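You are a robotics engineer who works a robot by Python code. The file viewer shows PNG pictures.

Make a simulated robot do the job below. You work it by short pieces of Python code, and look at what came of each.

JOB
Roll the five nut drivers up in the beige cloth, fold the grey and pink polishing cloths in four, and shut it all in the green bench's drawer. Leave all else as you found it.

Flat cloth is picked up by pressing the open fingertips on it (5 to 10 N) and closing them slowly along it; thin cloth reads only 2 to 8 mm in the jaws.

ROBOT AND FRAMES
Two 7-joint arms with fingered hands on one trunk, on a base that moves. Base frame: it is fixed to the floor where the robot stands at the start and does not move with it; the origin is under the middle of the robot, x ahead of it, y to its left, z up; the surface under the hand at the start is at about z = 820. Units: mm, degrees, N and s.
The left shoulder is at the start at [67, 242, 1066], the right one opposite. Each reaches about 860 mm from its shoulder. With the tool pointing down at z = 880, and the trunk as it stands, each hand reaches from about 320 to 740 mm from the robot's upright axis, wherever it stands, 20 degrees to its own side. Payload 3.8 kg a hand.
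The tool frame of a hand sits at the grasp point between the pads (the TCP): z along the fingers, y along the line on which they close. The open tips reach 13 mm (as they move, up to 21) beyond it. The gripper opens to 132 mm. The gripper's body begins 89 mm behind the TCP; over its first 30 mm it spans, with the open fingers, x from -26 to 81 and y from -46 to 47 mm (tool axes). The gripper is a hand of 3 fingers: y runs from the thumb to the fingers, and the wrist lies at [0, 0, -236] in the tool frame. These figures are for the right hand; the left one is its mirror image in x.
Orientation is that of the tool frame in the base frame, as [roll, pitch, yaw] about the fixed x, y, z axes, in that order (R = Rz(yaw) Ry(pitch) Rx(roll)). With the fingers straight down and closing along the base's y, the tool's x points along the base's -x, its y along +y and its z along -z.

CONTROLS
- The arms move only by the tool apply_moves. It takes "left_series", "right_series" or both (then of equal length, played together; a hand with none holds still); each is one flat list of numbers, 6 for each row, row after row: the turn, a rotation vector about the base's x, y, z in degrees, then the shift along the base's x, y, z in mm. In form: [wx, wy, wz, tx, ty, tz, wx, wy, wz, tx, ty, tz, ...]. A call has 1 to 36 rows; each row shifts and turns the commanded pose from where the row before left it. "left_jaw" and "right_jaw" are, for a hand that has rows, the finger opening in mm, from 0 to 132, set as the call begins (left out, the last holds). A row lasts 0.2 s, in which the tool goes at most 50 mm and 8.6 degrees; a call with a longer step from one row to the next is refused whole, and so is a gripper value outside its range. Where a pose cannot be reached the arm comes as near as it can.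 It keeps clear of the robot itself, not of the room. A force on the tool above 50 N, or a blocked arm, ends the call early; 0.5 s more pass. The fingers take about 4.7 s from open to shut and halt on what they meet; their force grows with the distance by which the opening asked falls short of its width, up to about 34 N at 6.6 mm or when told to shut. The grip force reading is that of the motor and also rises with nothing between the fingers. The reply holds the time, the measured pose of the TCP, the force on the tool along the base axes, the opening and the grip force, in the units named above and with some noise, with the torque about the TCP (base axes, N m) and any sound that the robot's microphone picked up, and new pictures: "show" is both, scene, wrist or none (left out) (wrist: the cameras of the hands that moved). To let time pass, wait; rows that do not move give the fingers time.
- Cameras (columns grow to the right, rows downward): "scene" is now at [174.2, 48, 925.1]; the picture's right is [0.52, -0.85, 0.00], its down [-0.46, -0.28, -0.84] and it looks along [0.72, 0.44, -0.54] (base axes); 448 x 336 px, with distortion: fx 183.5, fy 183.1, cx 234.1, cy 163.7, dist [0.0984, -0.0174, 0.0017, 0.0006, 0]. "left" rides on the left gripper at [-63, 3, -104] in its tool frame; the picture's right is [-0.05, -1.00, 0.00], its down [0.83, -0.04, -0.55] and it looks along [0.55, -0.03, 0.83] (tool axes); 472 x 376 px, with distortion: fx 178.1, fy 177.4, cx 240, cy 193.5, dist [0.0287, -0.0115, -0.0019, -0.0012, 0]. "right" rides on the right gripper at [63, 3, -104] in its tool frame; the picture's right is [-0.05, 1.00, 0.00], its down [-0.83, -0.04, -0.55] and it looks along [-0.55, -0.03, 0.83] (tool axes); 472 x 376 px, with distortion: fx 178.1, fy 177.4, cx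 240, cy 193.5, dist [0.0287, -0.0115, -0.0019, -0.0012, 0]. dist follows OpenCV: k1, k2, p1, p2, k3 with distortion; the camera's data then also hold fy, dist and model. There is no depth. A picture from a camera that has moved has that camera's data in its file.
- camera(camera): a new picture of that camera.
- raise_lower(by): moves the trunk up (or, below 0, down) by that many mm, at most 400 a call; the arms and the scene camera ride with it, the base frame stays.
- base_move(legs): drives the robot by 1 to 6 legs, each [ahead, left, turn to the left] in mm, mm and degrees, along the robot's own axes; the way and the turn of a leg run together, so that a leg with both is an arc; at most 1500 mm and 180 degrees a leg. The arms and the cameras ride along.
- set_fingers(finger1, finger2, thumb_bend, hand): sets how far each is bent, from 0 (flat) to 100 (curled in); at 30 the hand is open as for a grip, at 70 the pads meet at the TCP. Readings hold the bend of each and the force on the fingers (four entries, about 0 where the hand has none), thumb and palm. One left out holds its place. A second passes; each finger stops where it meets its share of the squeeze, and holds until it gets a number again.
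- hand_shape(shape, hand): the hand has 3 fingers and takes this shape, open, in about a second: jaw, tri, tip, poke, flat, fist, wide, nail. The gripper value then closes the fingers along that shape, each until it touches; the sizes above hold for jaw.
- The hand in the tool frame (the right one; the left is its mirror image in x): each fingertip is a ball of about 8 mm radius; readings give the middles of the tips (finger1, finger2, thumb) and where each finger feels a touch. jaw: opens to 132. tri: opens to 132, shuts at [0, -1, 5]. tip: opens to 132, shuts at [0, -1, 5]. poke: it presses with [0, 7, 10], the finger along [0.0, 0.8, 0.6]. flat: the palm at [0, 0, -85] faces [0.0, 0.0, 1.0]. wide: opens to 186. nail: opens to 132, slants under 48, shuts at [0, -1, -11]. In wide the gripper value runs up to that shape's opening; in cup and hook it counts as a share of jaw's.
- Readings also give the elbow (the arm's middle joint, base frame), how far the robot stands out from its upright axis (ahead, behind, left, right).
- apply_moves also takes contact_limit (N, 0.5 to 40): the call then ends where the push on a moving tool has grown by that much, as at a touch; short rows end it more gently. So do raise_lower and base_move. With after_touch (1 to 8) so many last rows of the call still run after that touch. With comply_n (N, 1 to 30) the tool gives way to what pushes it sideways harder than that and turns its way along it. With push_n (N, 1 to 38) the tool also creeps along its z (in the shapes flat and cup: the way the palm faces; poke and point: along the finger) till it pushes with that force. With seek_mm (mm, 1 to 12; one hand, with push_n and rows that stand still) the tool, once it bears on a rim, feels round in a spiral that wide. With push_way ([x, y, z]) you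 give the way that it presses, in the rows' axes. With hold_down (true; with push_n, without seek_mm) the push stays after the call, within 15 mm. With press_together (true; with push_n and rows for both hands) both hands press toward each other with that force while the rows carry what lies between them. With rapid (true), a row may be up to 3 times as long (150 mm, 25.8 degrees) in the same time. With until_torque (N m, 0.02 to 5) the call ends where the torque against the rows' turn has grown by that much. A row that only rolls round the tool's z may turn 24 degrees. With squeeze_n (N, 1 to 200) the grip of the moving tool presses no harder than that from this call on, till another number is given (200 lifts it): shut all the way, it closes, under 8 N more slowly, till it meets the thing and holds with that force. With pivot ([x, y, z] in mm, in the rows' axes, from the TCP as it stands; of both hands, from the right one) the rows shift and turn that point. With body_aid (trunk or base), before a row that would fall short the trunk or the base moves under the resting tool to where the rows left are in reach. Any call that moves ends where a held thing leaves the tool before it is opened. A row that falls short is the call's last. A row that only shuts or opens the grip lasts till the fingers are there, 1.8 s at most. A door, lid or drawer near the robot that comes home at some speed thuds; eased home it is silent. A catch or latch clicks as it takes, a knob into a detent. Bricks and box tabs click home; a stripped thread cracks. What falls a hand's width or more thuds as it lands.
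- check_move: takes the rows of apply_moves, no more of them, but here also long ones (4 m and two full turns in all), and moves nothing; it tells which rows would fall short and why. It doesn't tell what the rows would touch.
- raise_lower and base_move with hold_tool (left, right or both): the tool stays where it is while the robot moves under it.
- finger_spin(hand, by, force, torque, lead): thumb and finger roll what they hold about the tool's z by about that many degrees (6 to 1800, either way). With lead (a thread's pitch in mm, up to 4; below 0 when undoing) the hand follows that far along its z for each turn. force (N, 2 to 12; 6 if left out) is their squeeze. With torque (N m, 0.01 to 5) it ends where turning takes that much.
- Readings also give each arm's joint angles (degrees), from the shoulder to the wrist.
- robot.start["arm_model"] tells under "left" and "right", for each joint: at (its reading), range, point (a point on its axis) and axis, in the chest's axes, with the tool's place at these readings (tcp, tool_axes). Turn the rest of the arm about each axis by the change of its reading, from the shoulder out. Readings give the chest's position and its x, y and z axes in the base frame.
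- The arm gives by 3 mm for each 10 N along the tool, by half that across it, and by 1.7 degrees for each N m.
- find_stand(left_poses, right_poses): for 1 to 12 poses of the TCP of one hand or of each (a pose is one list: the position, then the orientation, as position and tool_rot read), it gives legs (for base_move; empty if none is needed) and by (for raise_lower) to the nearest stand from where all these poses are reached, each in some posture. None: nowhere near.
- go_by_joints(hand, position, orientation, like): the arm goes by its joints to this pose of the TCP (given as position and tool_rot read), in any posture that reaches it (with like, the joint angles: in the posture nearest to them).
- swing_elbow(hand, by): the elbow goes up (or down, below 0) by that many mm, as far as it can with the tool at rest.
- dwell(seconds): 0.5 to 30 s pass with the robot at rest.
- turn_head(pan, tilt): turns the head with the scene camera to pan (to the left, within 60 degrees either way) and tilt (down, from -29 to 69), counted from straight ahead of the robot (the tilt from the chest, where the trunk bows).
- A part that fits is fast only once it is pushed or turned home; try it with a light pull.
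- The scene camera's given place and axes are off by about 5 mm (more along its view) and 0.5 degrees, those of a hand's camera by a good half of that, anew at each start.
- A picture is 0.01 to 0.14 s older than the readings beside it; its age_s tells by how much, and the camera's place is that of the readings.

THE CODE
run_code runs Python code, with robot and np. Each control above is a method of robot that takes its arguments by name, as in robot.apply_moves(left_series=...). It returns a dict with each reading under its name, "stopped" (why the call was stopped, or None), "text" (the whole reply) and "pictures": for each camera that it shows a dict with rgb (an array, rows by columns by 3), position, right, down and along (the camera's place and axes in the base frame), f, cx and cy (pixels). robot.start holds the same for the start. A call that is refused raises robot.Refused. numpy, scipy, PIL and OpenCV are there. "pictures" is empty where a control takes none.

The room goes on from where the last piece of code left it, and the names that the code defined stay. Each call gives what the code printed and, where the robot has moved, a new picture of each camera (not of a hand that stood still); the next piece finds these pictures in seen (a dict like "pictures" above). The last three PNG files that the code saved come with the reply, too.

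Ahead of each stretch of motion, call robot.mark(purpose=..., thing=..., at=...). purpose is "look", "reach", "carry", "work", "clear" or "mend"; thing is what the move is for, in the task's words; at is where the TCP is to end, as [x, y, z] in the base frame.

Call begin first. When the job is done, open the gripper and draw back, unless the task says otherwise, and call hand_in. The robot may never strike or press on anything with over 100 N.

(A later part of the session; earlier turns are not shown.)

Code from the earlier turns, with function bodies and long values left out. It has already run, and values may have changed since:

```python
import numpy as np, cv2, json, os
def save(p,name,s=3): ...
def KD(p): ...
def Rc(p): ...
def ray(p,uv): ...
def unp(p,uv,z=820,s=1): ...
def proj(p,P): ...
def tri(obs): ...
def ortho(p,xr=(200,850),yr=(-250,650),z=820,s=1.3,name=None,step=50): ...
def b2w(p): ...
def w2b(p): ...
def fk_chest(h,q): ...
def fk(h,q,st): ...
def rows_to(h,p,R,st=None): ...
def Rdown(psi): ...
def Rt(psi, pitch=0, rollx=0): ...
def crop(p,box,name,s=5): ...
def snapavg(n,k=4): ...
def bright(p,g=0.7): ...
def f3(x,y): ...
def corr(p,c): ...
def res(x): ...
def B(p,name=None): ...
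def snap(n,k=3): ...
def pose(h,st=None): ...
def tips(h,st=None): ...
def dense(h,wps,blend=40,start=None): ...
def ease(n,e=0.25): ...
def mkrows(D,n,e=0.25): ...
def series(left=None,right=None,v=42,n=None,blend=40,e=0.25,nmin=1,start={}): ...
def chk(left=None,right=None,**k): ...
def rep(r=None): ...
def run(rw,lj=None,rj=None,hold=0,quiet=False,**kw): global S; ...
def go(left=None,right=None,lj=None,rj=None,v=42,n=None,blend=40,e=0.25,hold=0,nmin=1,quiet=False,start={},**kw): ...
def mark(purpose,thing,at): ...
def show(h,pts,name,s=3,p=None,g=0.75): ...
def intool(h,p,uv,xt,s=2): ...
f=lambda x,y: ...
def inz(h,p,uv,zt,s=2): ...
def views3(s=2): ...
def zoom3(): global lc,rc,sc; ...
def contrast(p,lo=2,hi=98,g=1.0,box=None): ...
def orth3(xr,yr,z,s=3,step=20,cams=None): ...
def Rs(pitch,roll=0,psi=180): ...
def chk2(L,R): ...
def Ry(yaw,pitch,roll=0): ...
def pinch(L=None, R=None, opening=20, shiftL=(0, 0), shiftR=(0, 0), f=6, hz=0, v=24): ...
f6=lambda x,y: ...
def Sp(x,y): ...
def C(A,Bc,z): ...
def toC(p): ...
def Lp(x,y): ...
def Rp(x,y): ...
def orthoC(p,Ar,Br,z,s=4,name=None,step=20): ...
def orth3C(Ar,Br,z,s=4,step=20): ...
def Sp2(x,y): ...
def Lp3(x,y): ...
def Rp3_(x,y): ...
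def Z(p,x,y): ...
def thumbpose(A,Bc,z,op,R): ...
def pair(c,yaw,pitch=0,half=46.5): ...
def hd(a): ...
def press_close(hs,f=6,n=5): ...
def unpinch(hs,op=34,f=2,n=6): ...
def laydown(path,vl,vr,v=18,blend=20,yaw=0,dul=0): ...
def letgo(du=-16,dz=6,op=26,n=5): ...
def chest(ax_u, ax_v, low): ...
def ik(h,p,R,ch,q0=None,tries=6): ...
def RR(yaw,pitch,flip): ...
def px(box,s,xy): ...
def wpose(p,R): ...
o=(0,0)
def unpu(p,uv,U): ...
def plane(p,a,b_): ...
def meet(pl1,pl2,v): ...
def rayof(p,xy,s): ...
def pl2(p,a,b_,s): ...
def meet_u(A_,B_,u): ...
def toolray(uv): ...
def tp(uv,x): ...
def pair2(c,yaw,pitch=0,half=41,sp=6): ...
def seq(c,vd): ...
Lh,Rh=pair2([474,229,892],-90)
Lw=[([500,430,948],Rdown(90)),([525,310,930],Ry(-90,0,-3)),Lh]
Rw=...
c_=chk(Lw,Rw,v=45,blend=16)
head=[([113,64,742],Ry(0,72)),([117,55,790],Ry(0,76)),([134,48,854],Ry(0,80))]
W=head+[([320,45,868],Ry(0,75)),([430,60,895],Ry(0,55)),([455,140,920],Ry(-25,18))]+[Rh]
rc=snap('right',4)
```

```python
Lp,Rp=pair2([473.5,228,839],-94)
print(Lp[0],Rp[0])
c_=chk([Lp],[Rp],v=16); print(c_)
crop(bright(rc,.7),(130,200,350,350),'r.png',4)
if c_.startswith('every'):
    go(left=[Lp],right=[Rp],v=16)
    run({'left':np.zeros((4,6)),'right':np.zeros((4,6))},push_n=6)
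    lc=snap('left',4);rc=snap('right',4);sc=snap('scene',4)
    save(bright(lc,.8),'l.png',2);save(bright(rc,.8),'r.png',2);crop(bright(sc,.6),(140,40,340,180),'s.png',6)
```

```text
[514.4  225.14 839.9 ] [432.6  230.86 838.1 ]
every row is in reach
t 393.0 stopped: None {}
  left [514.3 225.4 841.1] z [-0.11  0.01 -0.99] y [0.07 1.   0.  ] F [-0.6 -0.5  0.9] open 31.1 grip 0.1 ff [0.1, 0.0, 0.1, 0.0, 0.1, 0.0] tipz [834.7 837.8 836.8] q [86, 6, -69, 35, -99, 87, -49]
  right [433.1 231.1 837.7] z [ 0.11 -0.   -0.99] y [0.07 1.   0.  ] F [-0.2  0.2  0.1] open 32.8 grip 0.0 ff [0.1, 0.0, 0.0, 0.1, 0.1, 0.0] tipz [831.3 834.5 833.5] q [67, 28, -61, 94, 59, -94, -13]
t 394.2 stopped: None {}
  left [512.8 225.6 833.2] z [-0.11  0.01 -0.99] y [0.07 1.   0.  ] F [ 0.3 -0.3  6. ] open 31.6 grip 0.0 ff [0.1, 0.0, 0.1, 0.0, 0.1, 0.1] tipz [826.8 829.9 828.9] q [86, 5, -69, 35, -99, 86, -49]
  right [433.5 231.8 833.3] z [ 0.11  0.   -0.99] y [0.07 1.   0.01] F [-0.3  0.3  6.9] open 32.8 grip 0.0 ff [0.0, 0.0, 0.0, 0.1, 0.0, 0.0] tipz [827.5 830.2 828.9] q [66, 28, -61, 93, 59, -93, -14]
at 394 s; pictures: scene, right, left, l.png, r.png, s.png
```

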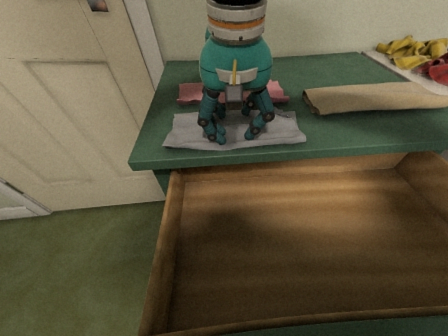

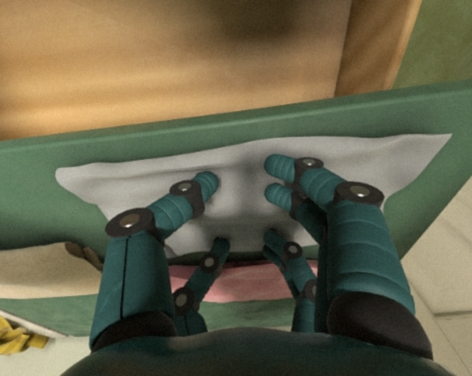

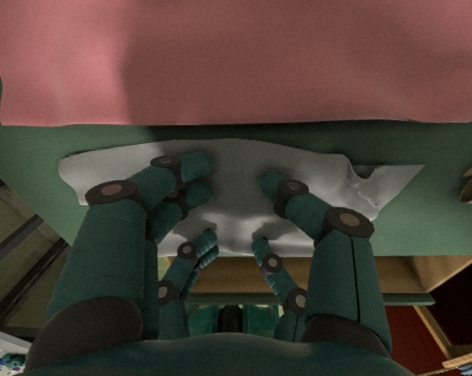

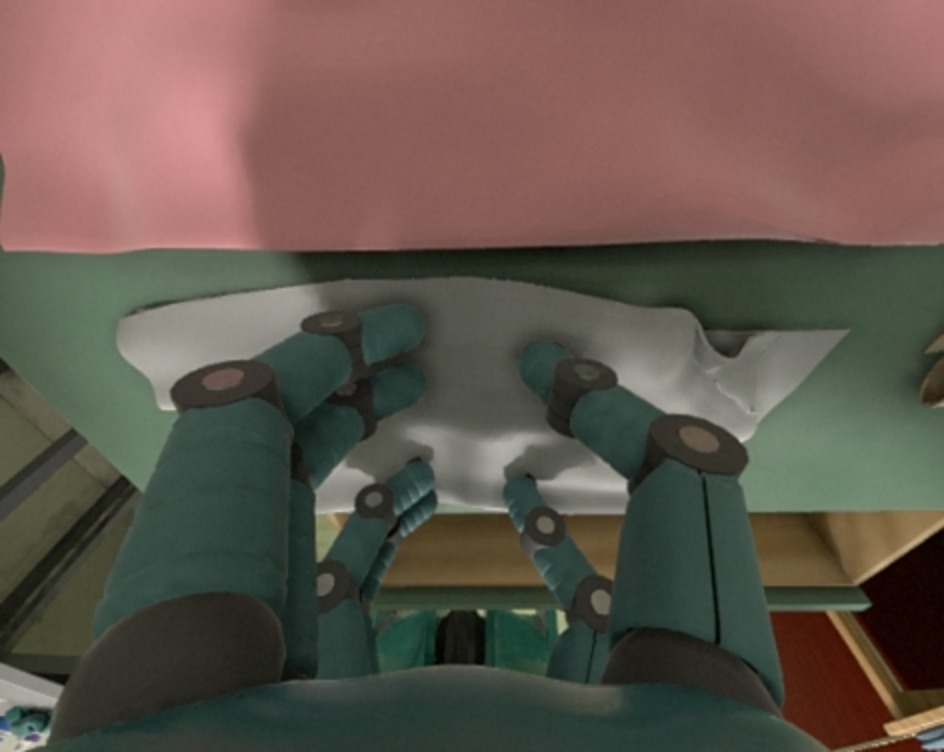

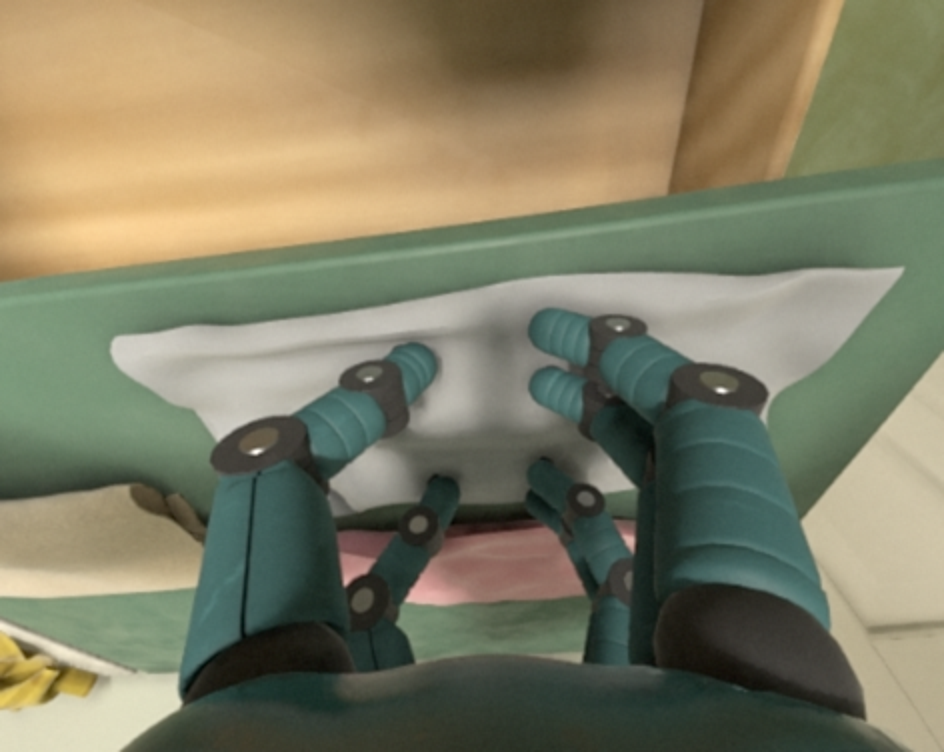

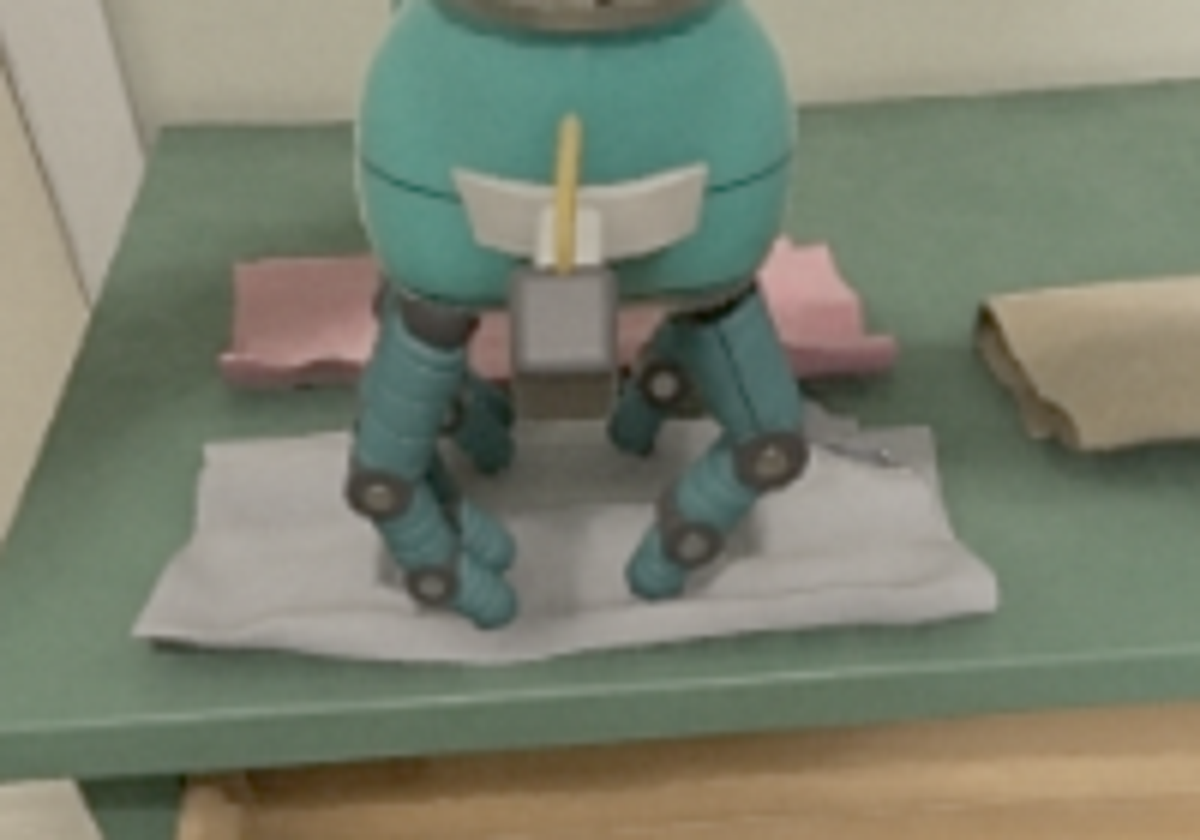

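```python
mark('work','grey polishing cloth, pinch the middle line',[433,231,833])
run({'left':np.zeros((8,6)),'right':np.zeros((8,6))},lj=0,rj=0,push_n=6,squeeze_n=12)
for h in('left','right'):
    p,R=pose(h); print(((tips(h)-p)@R).round(1).tolist())
lc=snap('left',4);rc=snap('right',4);sc=snap('scene',4)
crop(bright(lc,.7),(40,90,440,300),'l.png',3);crop(bright(rc,.8),(40,90,440,300),'r.png',3);crop(bright(sc,.6),(140,40,340,180),'s.png',6)
```

```text
t 398.1 stopped: None {}
  left [512.7 224.8 833.7] z [-0.11  0.01 -0.99] y [0.07 1.   0.  ] F [-1.8  0.9  6.4] open 0.0 grip 12.0 ff [0.0, 0.1, 0.1, 0.0, 0.0, 0.0] tipz [827.2 829.1 830.6] q [86, 5, -69, 34, -99, 86, -49]
  right [433.8 231.5 834.2] z [ 0.11 -0.   -0.99] y [0.07 1.   0.01] F [0.2 0.6 5.8] open 0.0 grip 12.2 ff [0.0, 0.1, 0.0, 0.0, 0.0, 0.0] tipz [827.6 828.3 828.3] q [66, 28, -61, 94, 59, -93, -14]
[[-12.4, 3.1, 5.2], [12.2, 2.3, 6.0], [0.4, -7.7, 3.2]]
[[11.6, 7.4, 5.4], [-11.4, 7.6, 7.2], [0.6, -8.6, 5.8]]
at 398 s; pictures: scene, right, left, l.png, r.png, s.png
```

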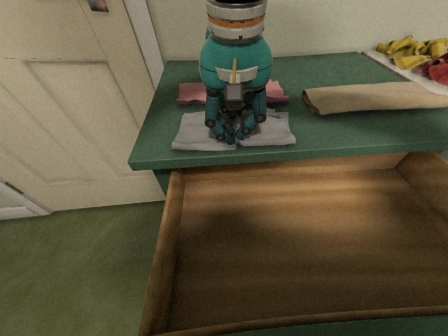

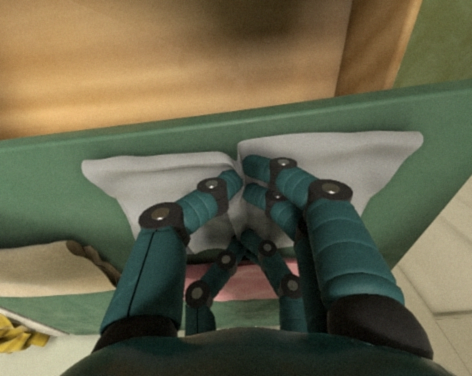

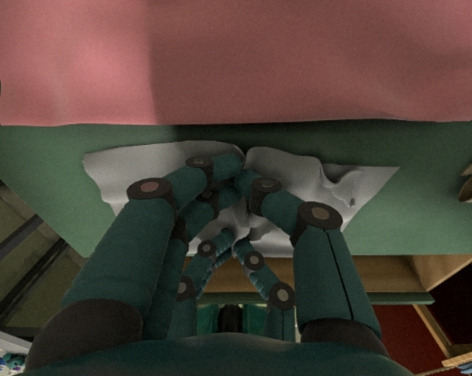

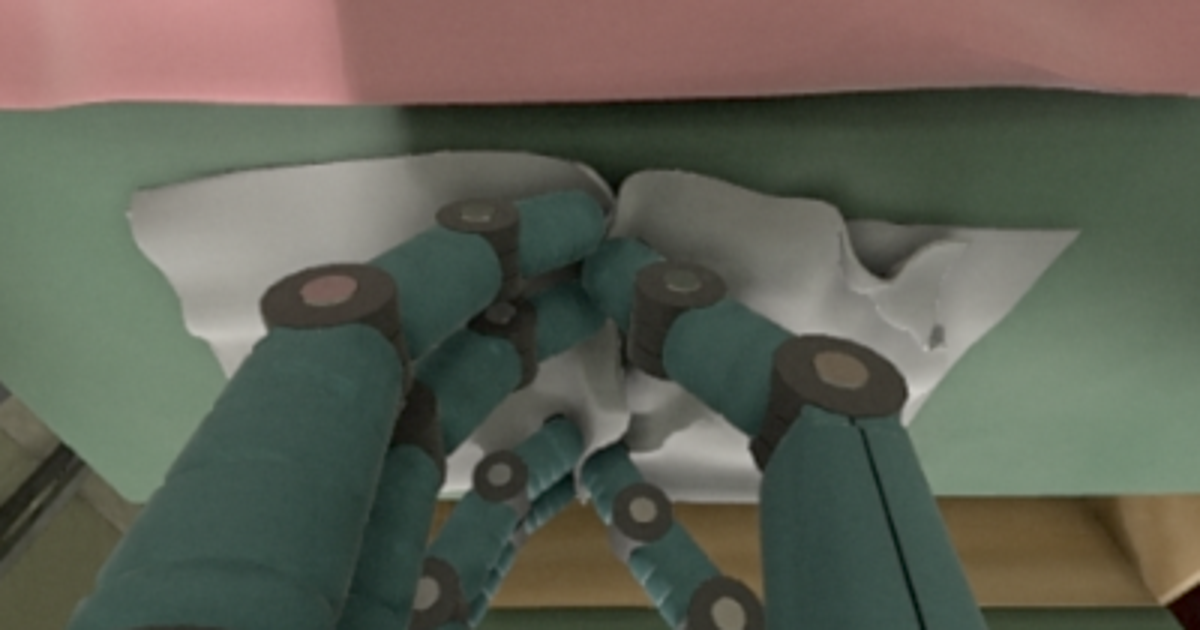

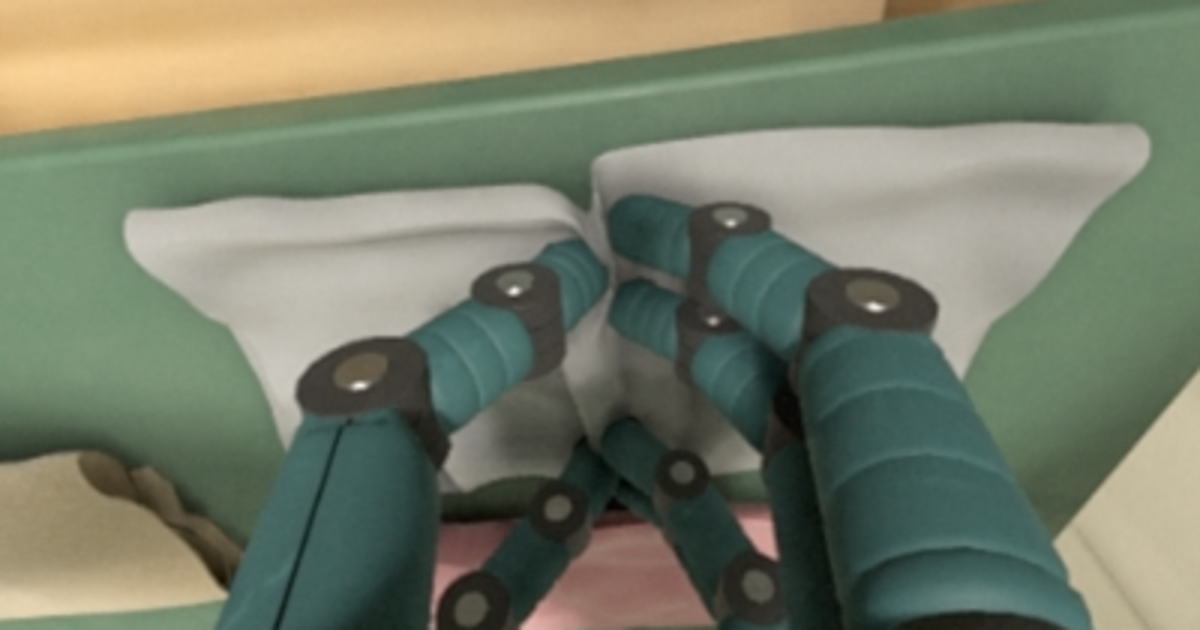

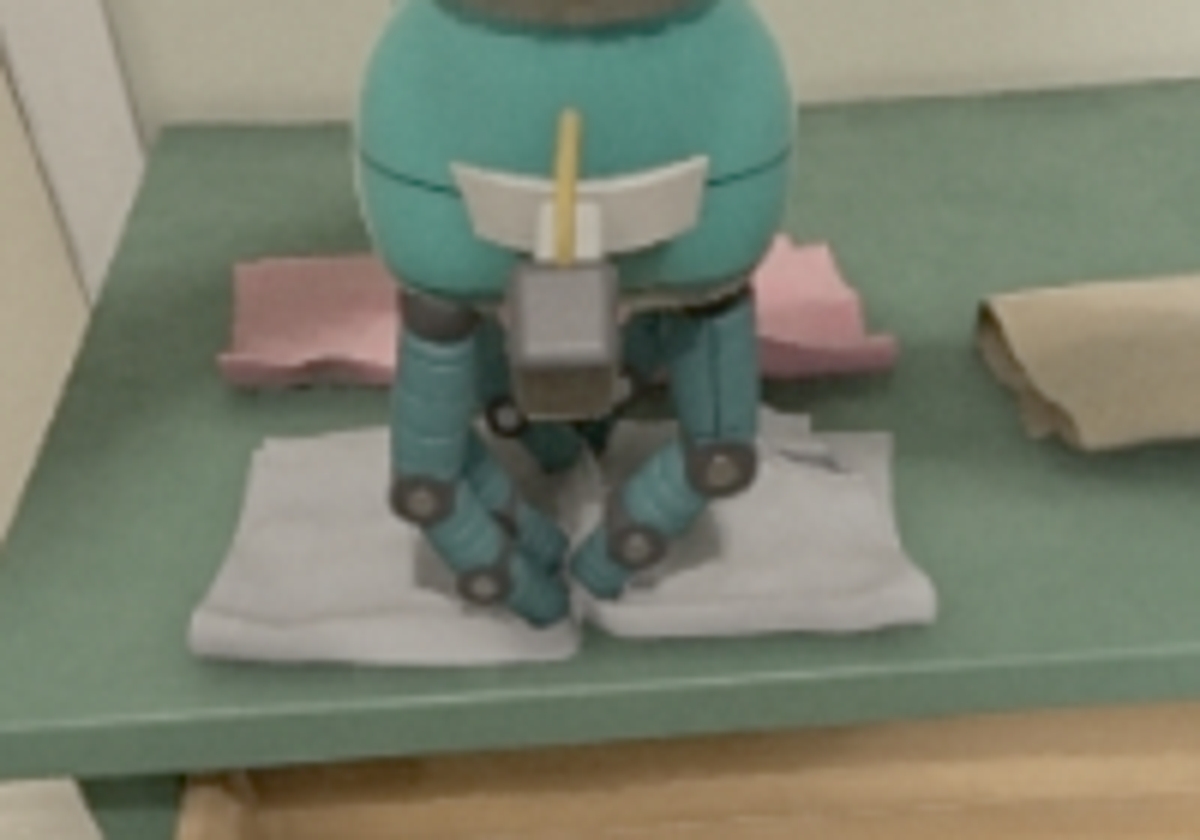

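```python
a=pair2([471,228,890],-93,half=40);b_=pair2([462,232,962],-88,half=40)
Lw=[a[0],b_[0]];Rw=[a[1],b_[1]]
rest=[pair2([420,250,968],-45,half=40),pair2([372,268,960],0,half=40),pair2([372,268,826],0,4,half=40),pair2([320,268,768],0,6,half=40),pair2([262,268,722],0,7,half=40),pair2([250,268,730],0,6,half=40),pair2([270,268,840],0,0,half=40)]
print(chk2(Lw+[q[0] for q in rest],Rw+[q[1] for q in rest])[0])
c_=chk(Lw,Rw,v=18); print(c_)
if c_.startswith('every'):
    mark('work','grey polishing cloth, second fold: lift by the middle line',list(b_[1][0]))
    go(left=Lw,right=Rw,v=18)
    lc=snap('left',4);rc=snap('right',4);sc=snap('scene',4)
    crop(bright(lc,.7),(120,90,360,330),'l.png',4);crop(bright(rc,.8),(120,90,360,330),'r.png',4);crop(bright(sc,.6),(140,0,340,180),'s.png',6)
```

```text
every row is in reach
every row is in reach
t 400.3 stopped: None {}
  left [501.9 234.2 960.7] z [-0.1  -0.   -0.99] y [-0.04  1.    0.  ] F [-0.9 -0.2  0.1] open 0.0 grip 12.0 ff [0.0, 0.1, 0.0, 0.0, 0.0, 0.0] tipz [954.3 956.  957.5] q [93, 17, -64, 54, -94, 98, -32]
  right [422.  230.3 958.8] z [ 0.11  0.   -0.99] y [-0.03  1.    0.  ] F [ 0.3  0.3 -0.2] open 0.0 grip 11.8 ff [0.0, 0.1, 0.0, 0.0, 0.1, 0.0] tipz [953.3 952.9 953.6] q [81, 34, -60, 102, 76, -100, -12]
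at 401 s; pictures: scene, right, left, l.png, r.png, s.png
```

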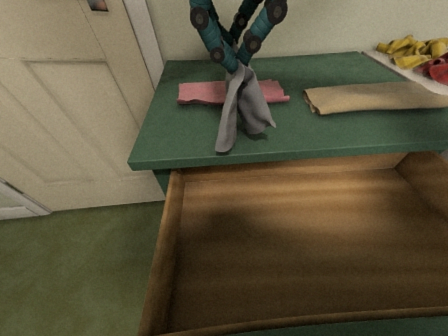

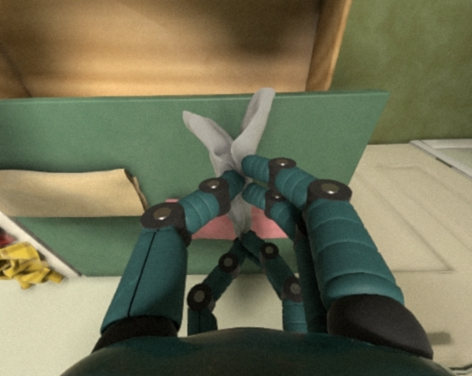

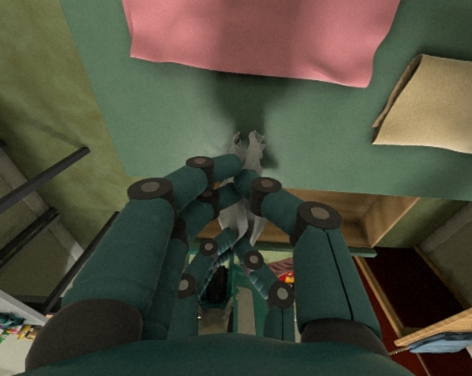

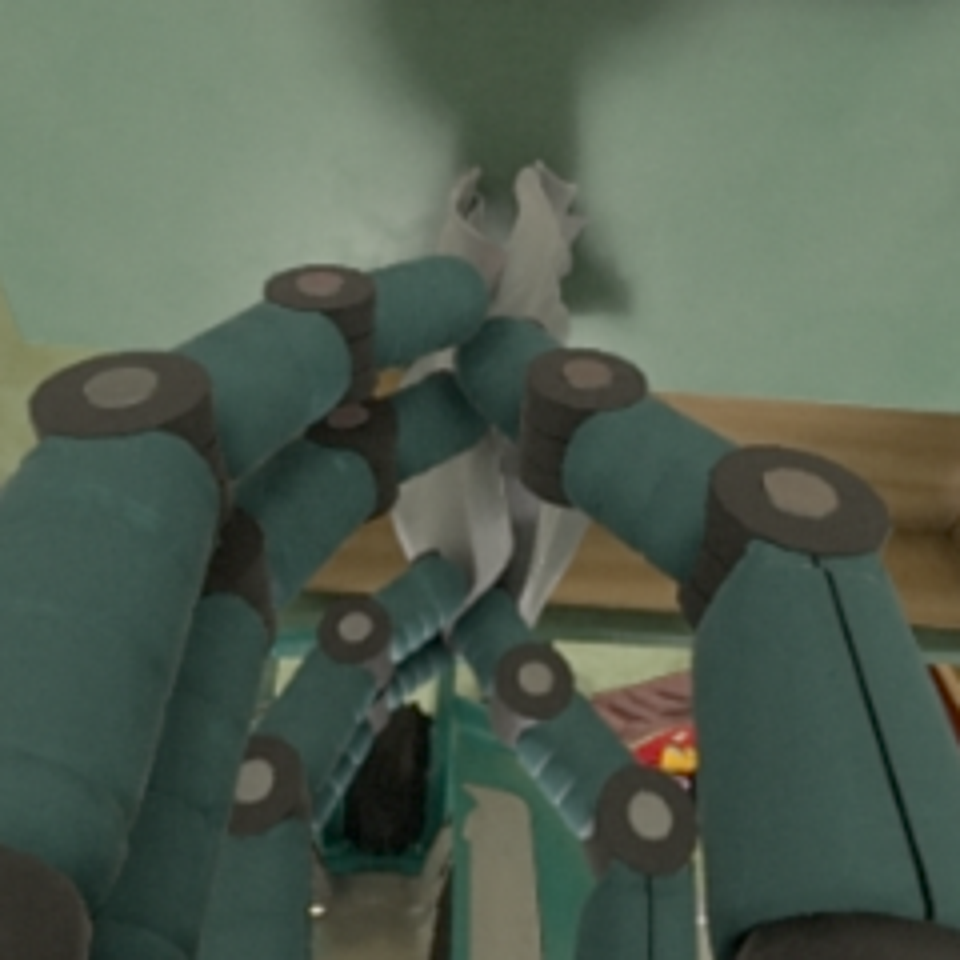

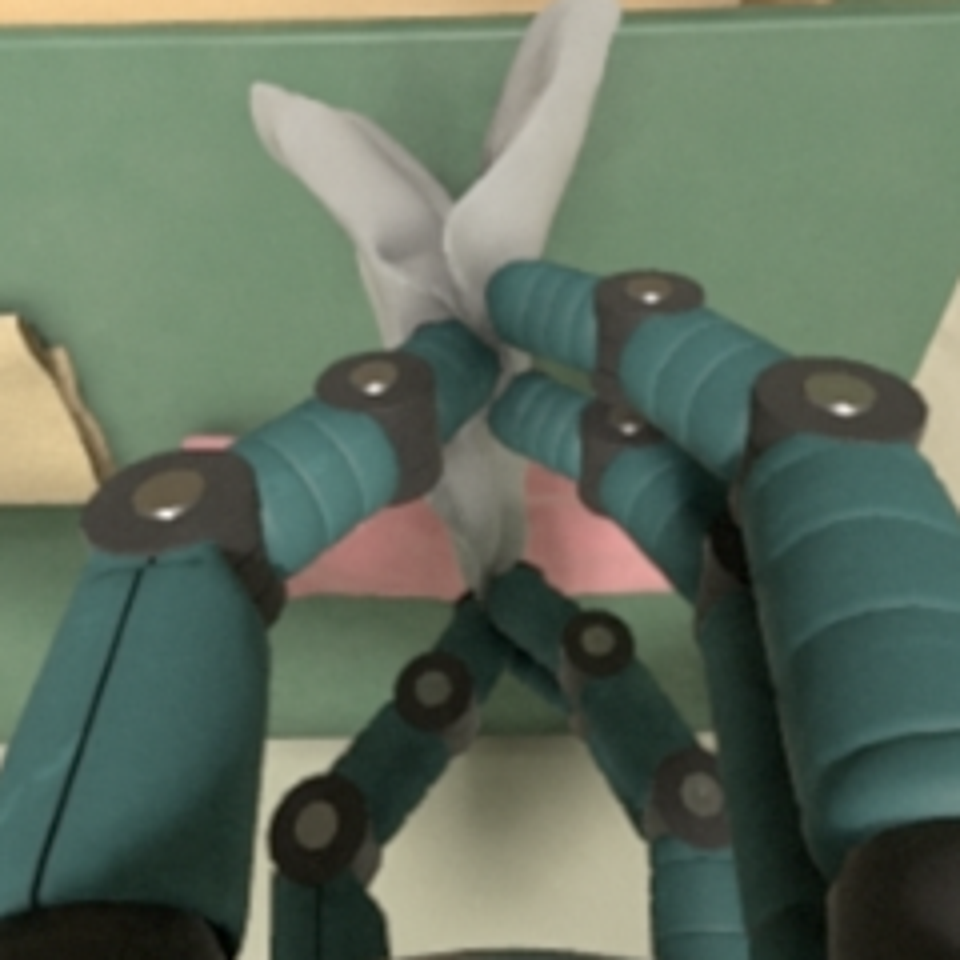

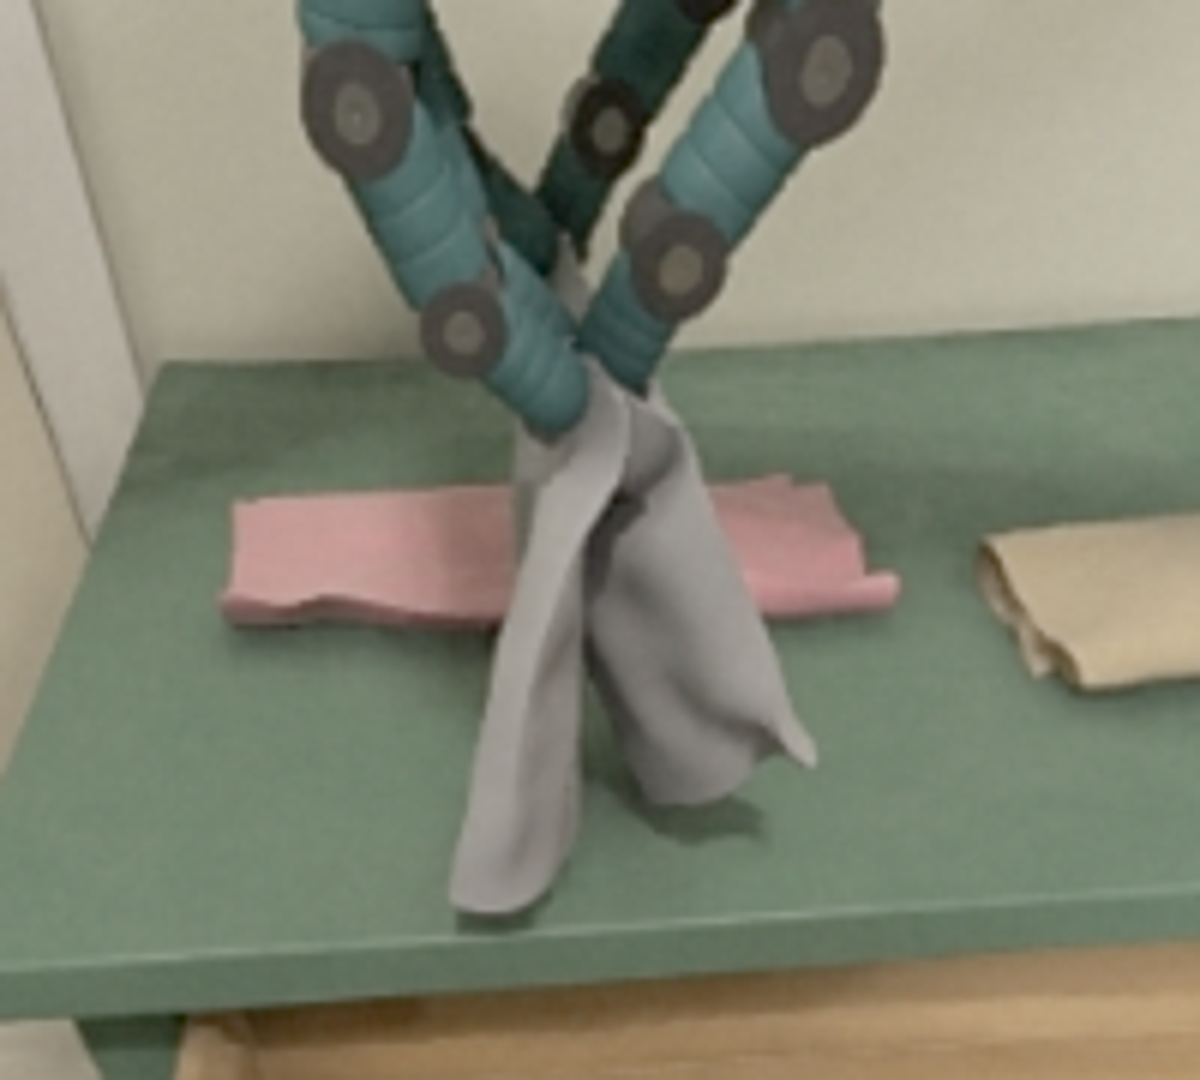

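```python
def pair3(c,yaw,pitch=0,half=40,sp=6): return pair2(c,yaw,pitch,half,sp)
Q=[pair3([425,248,966],-45),pair3([362,266,955],0,4),pair3([362,266,880],0,16)]
rest=[pair3([374,266,830],0,25),pair3([340,266,795],0,24),pair3([298,266,755],0,16),pair3([262,266,722],0,7)]
print(chk2([q[0] for q in Q+rest],[q[1] for q in Q+rest])[0])
Q=[pair3([448,238,965],-66),pair3([425,248,966],-44),pair3([395,258,963],-22,2),pair3([366,266,945],0,6),pair3([364,266,880],0,16)]
Lw=[q[0] for q in Q];Rw=[q[1] for q in Q]
rw=series(Lw,Rw,v=28,blend=15);print(len(rw['left']))
pl_=pose('left')[0]+np.cumsum([w2b(r[3:]) for r in rw['left']],0);pr_=pose('right')[0]+np.cumsum([w2b(r[3:]) for r in rw['right']],0)
print(np.linalg.norm(pl_-pr_,axis=1).round(1))
print(chk(Lw,Rw,v=28,blend=15))
```

```text
every row is in reach
22
[79.6 79.1 78.7 78.6 78.9 79.6 78.7 78.4 78.8 79.7 78.8 78.5 78.9 79.8 78.9 78.6 78.9 79.8 80.  80.  80.  80. ]
every row is in reach
at 401 s; pictures: scene
```

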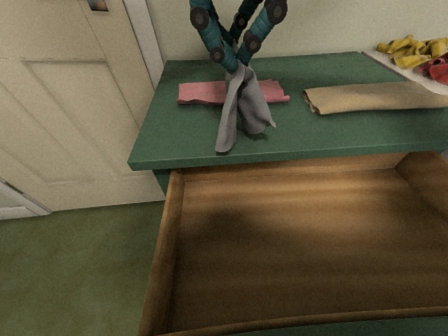

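```python
mark('carry','grey polishing cloth, into the drawer',[364,226,880])
go(left=Lw,right=Rw,v=28,blend=15)
lc=snap('left',4);rc=snap('right',4);sc=snap('scene',4)
save(bright(lc,.7),'l.png',2);save(bright(rc,.7),'r.png',2);save(bright(sc,.55),'s.png',3)
```

```text
t 405.7 stopped: None {}
  left [364.1 305.3 881.3] z [ 0.28 -0.11 -0.95] y [-0.96  0.   -0.28] F [-0.2 -1.4  0.3] open 0.0 grip 11.5 ff [0.1, 0.0, 0.1, 0.1, 0.0, 0.0] tipz [874.2 876.7 879.1] q [68, 41, -68, 124, -124, 90, 92]
  right [364.4 225.9 878.6] z [ 0.28  0.1  -0.96] y [-0.96 -0.   -0.28] F [-0.3  1.1  0.1] open 0.0 grip 11.8 ff [0.1, 0.0, 0.1, 0.1, 0.0, 0.0] tipz [871.5 870.7 875.3] q [72, 40, -71, 122, 57, -87, -86]
at 407 s; pictures: scene, right, left, l.png, r.png, s.png
```

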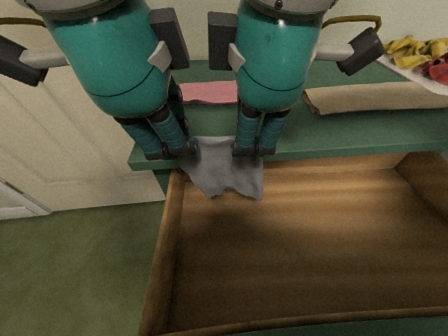

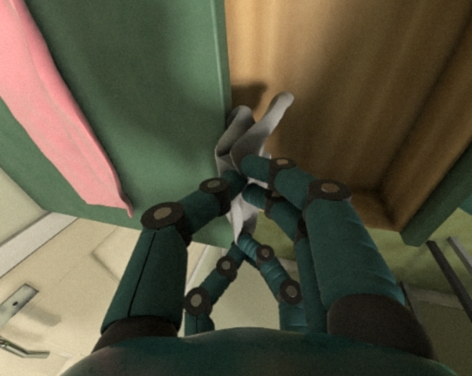

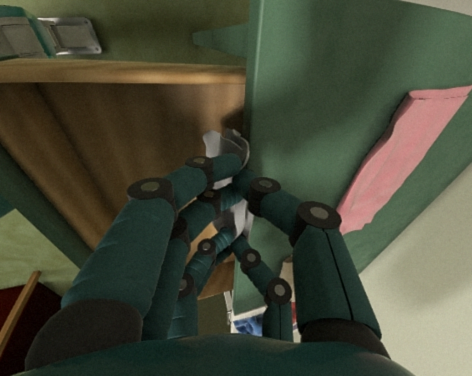

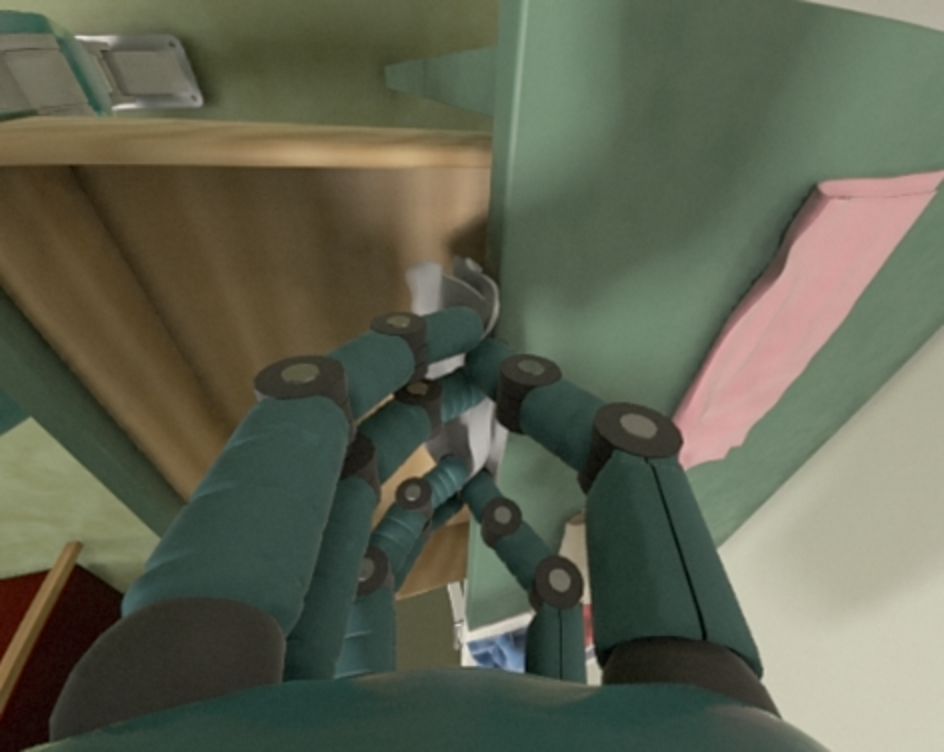

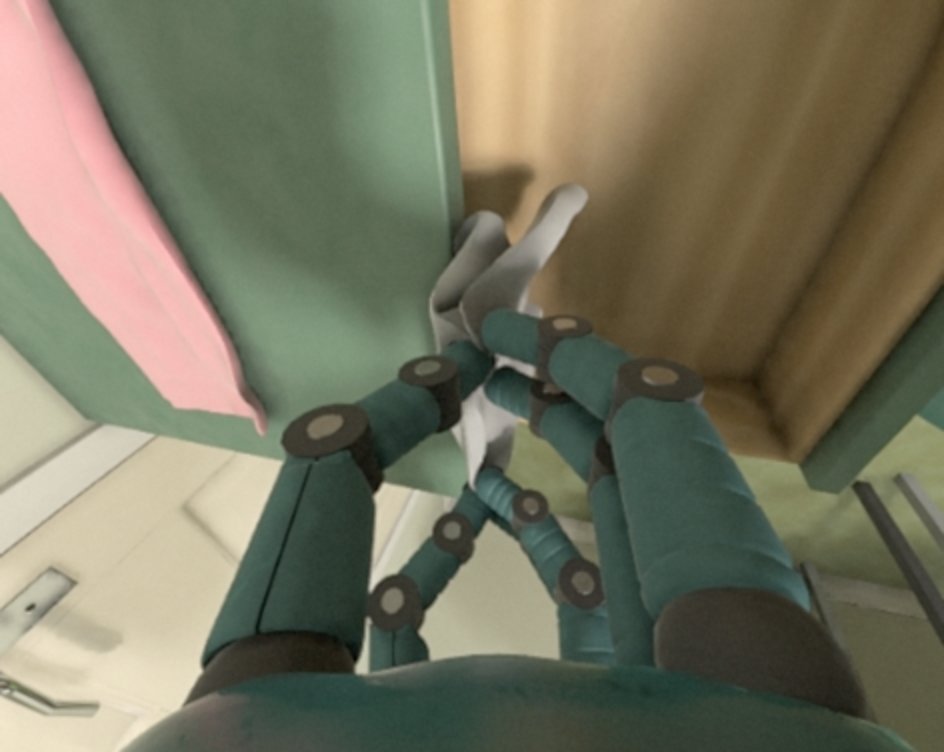

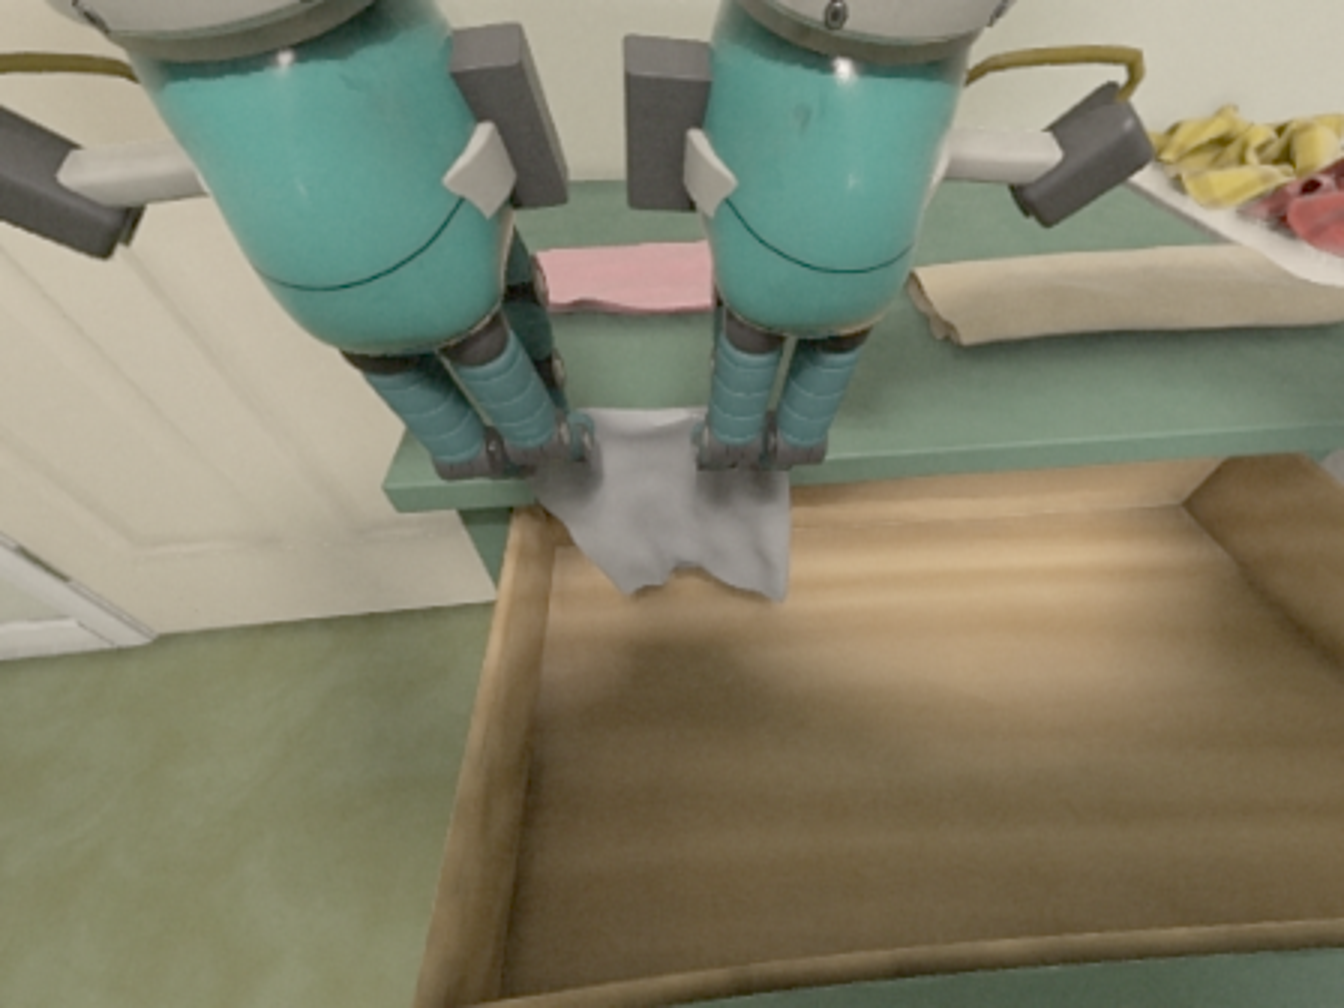

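```python
print('near right',tri([(rc,px(o,2,(574,189)),1),(sc,px(o,3,(783,601)),1)]))
print('near left',tri([(lc,px(o,2,(409,270)),1),(sc,px(o,3,(632,596)),1)]))
print([unp(rc,px(o,2,(484,214)),z)[0].round(0) for z in (750,760)])
print([unp(lc,px(o,2,xy),752)[0].round(0) for xy in ((409,270),(430,264),(470,260))])
# drawer floor from the left camera: front/left floor corner
print([unp(rc,px(o,2,(757,380)),z)[0].round(0) for z in (690,695,700)],[unp(rc,px(o,2,(800,458)),z)[0].round(0) for z in (760,770,780)])
crop(contrast(sc,g=.7),(150,120,300,220),'s.png',8);crop(bright(lc,.55),(180,100,290,260),'l.png',6);crop(bright(rc,.7),(190,70,320,260),'r.png',5)
```

```text
near right (array([347.42, 193.82, 749.05]), [np.float64(2.1359915850355473), np.float64(2.1359915850354336)])
near left (array([361.33, 284.94, 739.13]), [np.float64(2.960888932007412), np.float64(2.960888932007298)])
[array([400., 209., 750.]), array([397., 206., 760.])]
[array([358., 293., 752.]), array([371., 296., 752.]), array([397., 297., 752.])]
[array([189., 346., 690.]), array([192., 343., 695.]), array([194., 339., 700.])] [array([176., 359., 760.]), array([184., 349., 770.]), array([191., 339., 780.])]
at 407 s; pictures: s.png, l.png, r.png
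```

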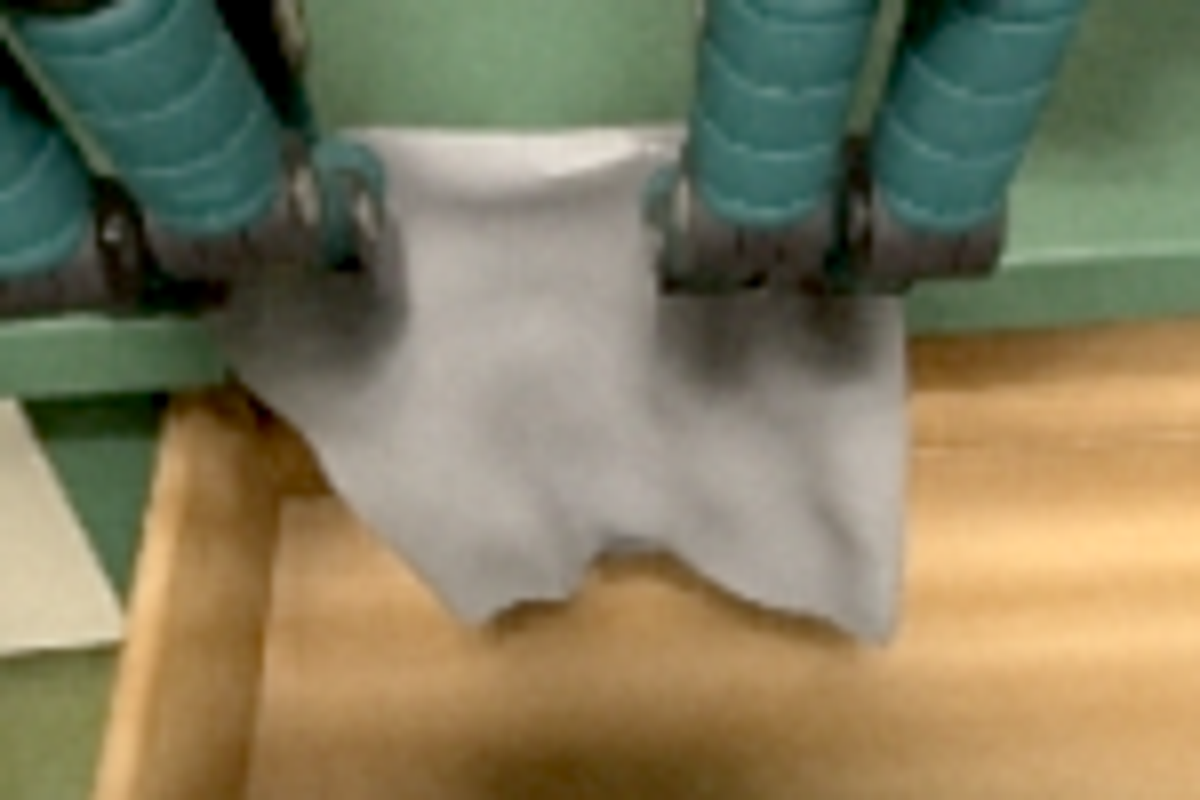

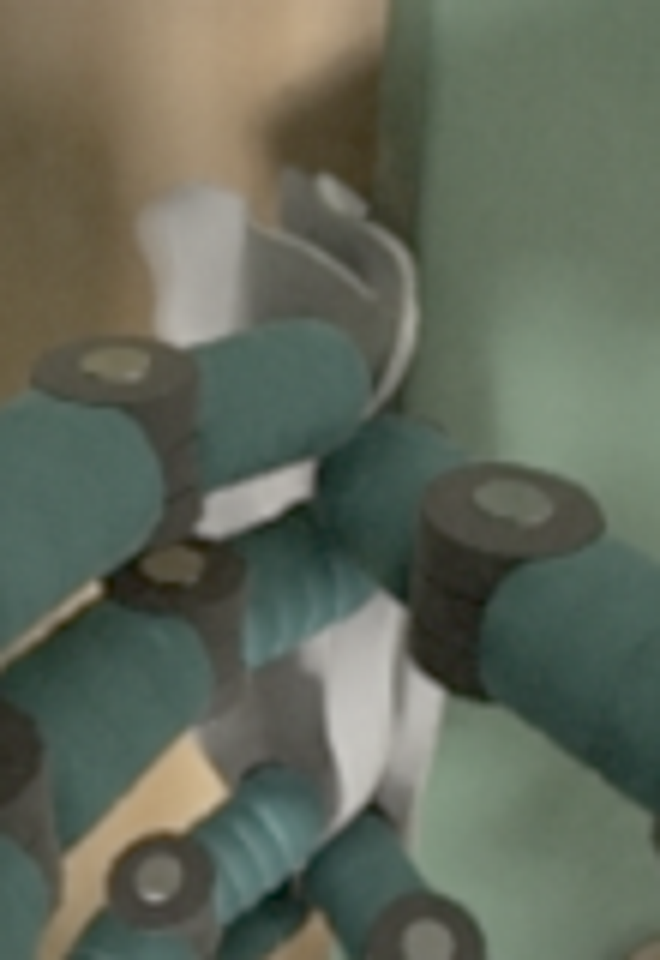

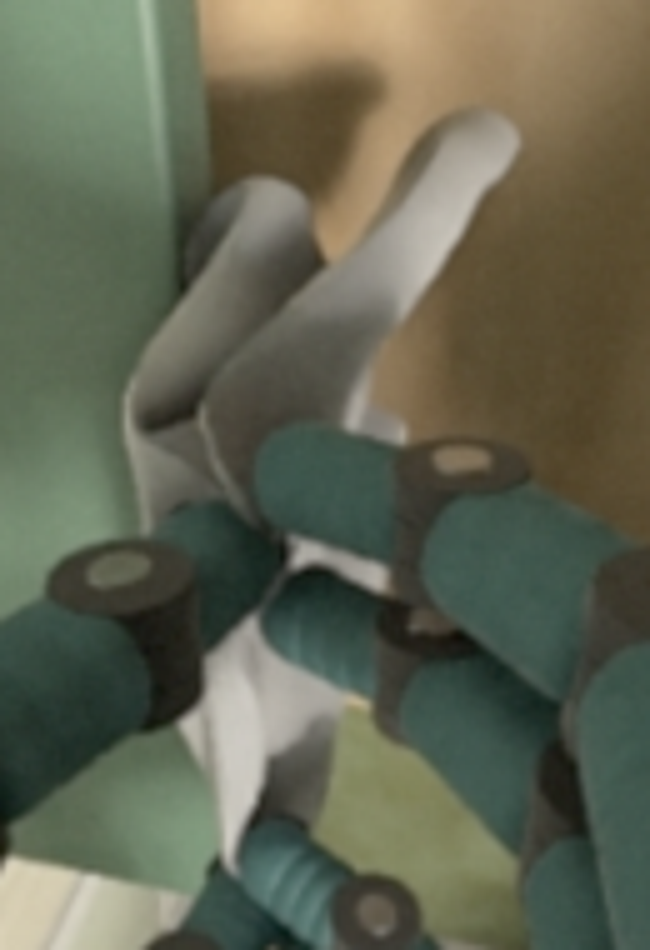

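```python
vd=268
Q=[pair3([372,vd,850],0,24),pair3([376,vd,829],0,28),pair3([345,vd,814],0,26),pair3([305,vd,772],0,19),pair3([259,vd,721],0,8)]
Lw=[q[0] for q in Q];Rw=[q[1] for q in Q]
c_=chk(Lw,Rw,v=15,blend=10);print(c_,len(series(Lw,Rw,v=15,blend=10)['left']))
if c_.startswith('every'):
    mark('work','grey polishing cloth, second fold: lay it in the drawer',[259,228,720])
    go(left=Lw,right=Rw,v=15,blend=10)
    lc=snap('left',4);rc=snap('right',4);sc=snap('scene',4)
    save(bright(lc,.6),'l.png',2);save(bright(rc,.7),'r.png',2);save(bright(sc,.55),'s.png',3)
```

```text
every row is in reach 19
t 411.1 stopped: None {}
  left [258.7 308.6 721.1] z [ 0.14 -0.1  -0.98] y [-0.99 -0.   -0.14] F [-0.1 -1.6  0.2] open 0.0 grip 12.1 ff [0.1, 0.0, 0.0, 0.0, 0.1, 0.0] tipz [713.8 716.5 717.9] q [52, 36, -83, 120, -142, 81, 96]
  right [259.  228.6 719.9] z [ 0.14  0.11 -0.98] y [-0.99 -0.   -0.15] F [-0.1  1.2  0.9] open 0.0 grip 11.9 ff [0.0, 0.1, 0.0, 0.1, 0.1, 0.0] tipz [713.4 712.9 715.6] q [56, 33, -86, 118, 39, -79, -80]
at 411 s; pictures: scene, right, left, l.png, r.png, s.png
```

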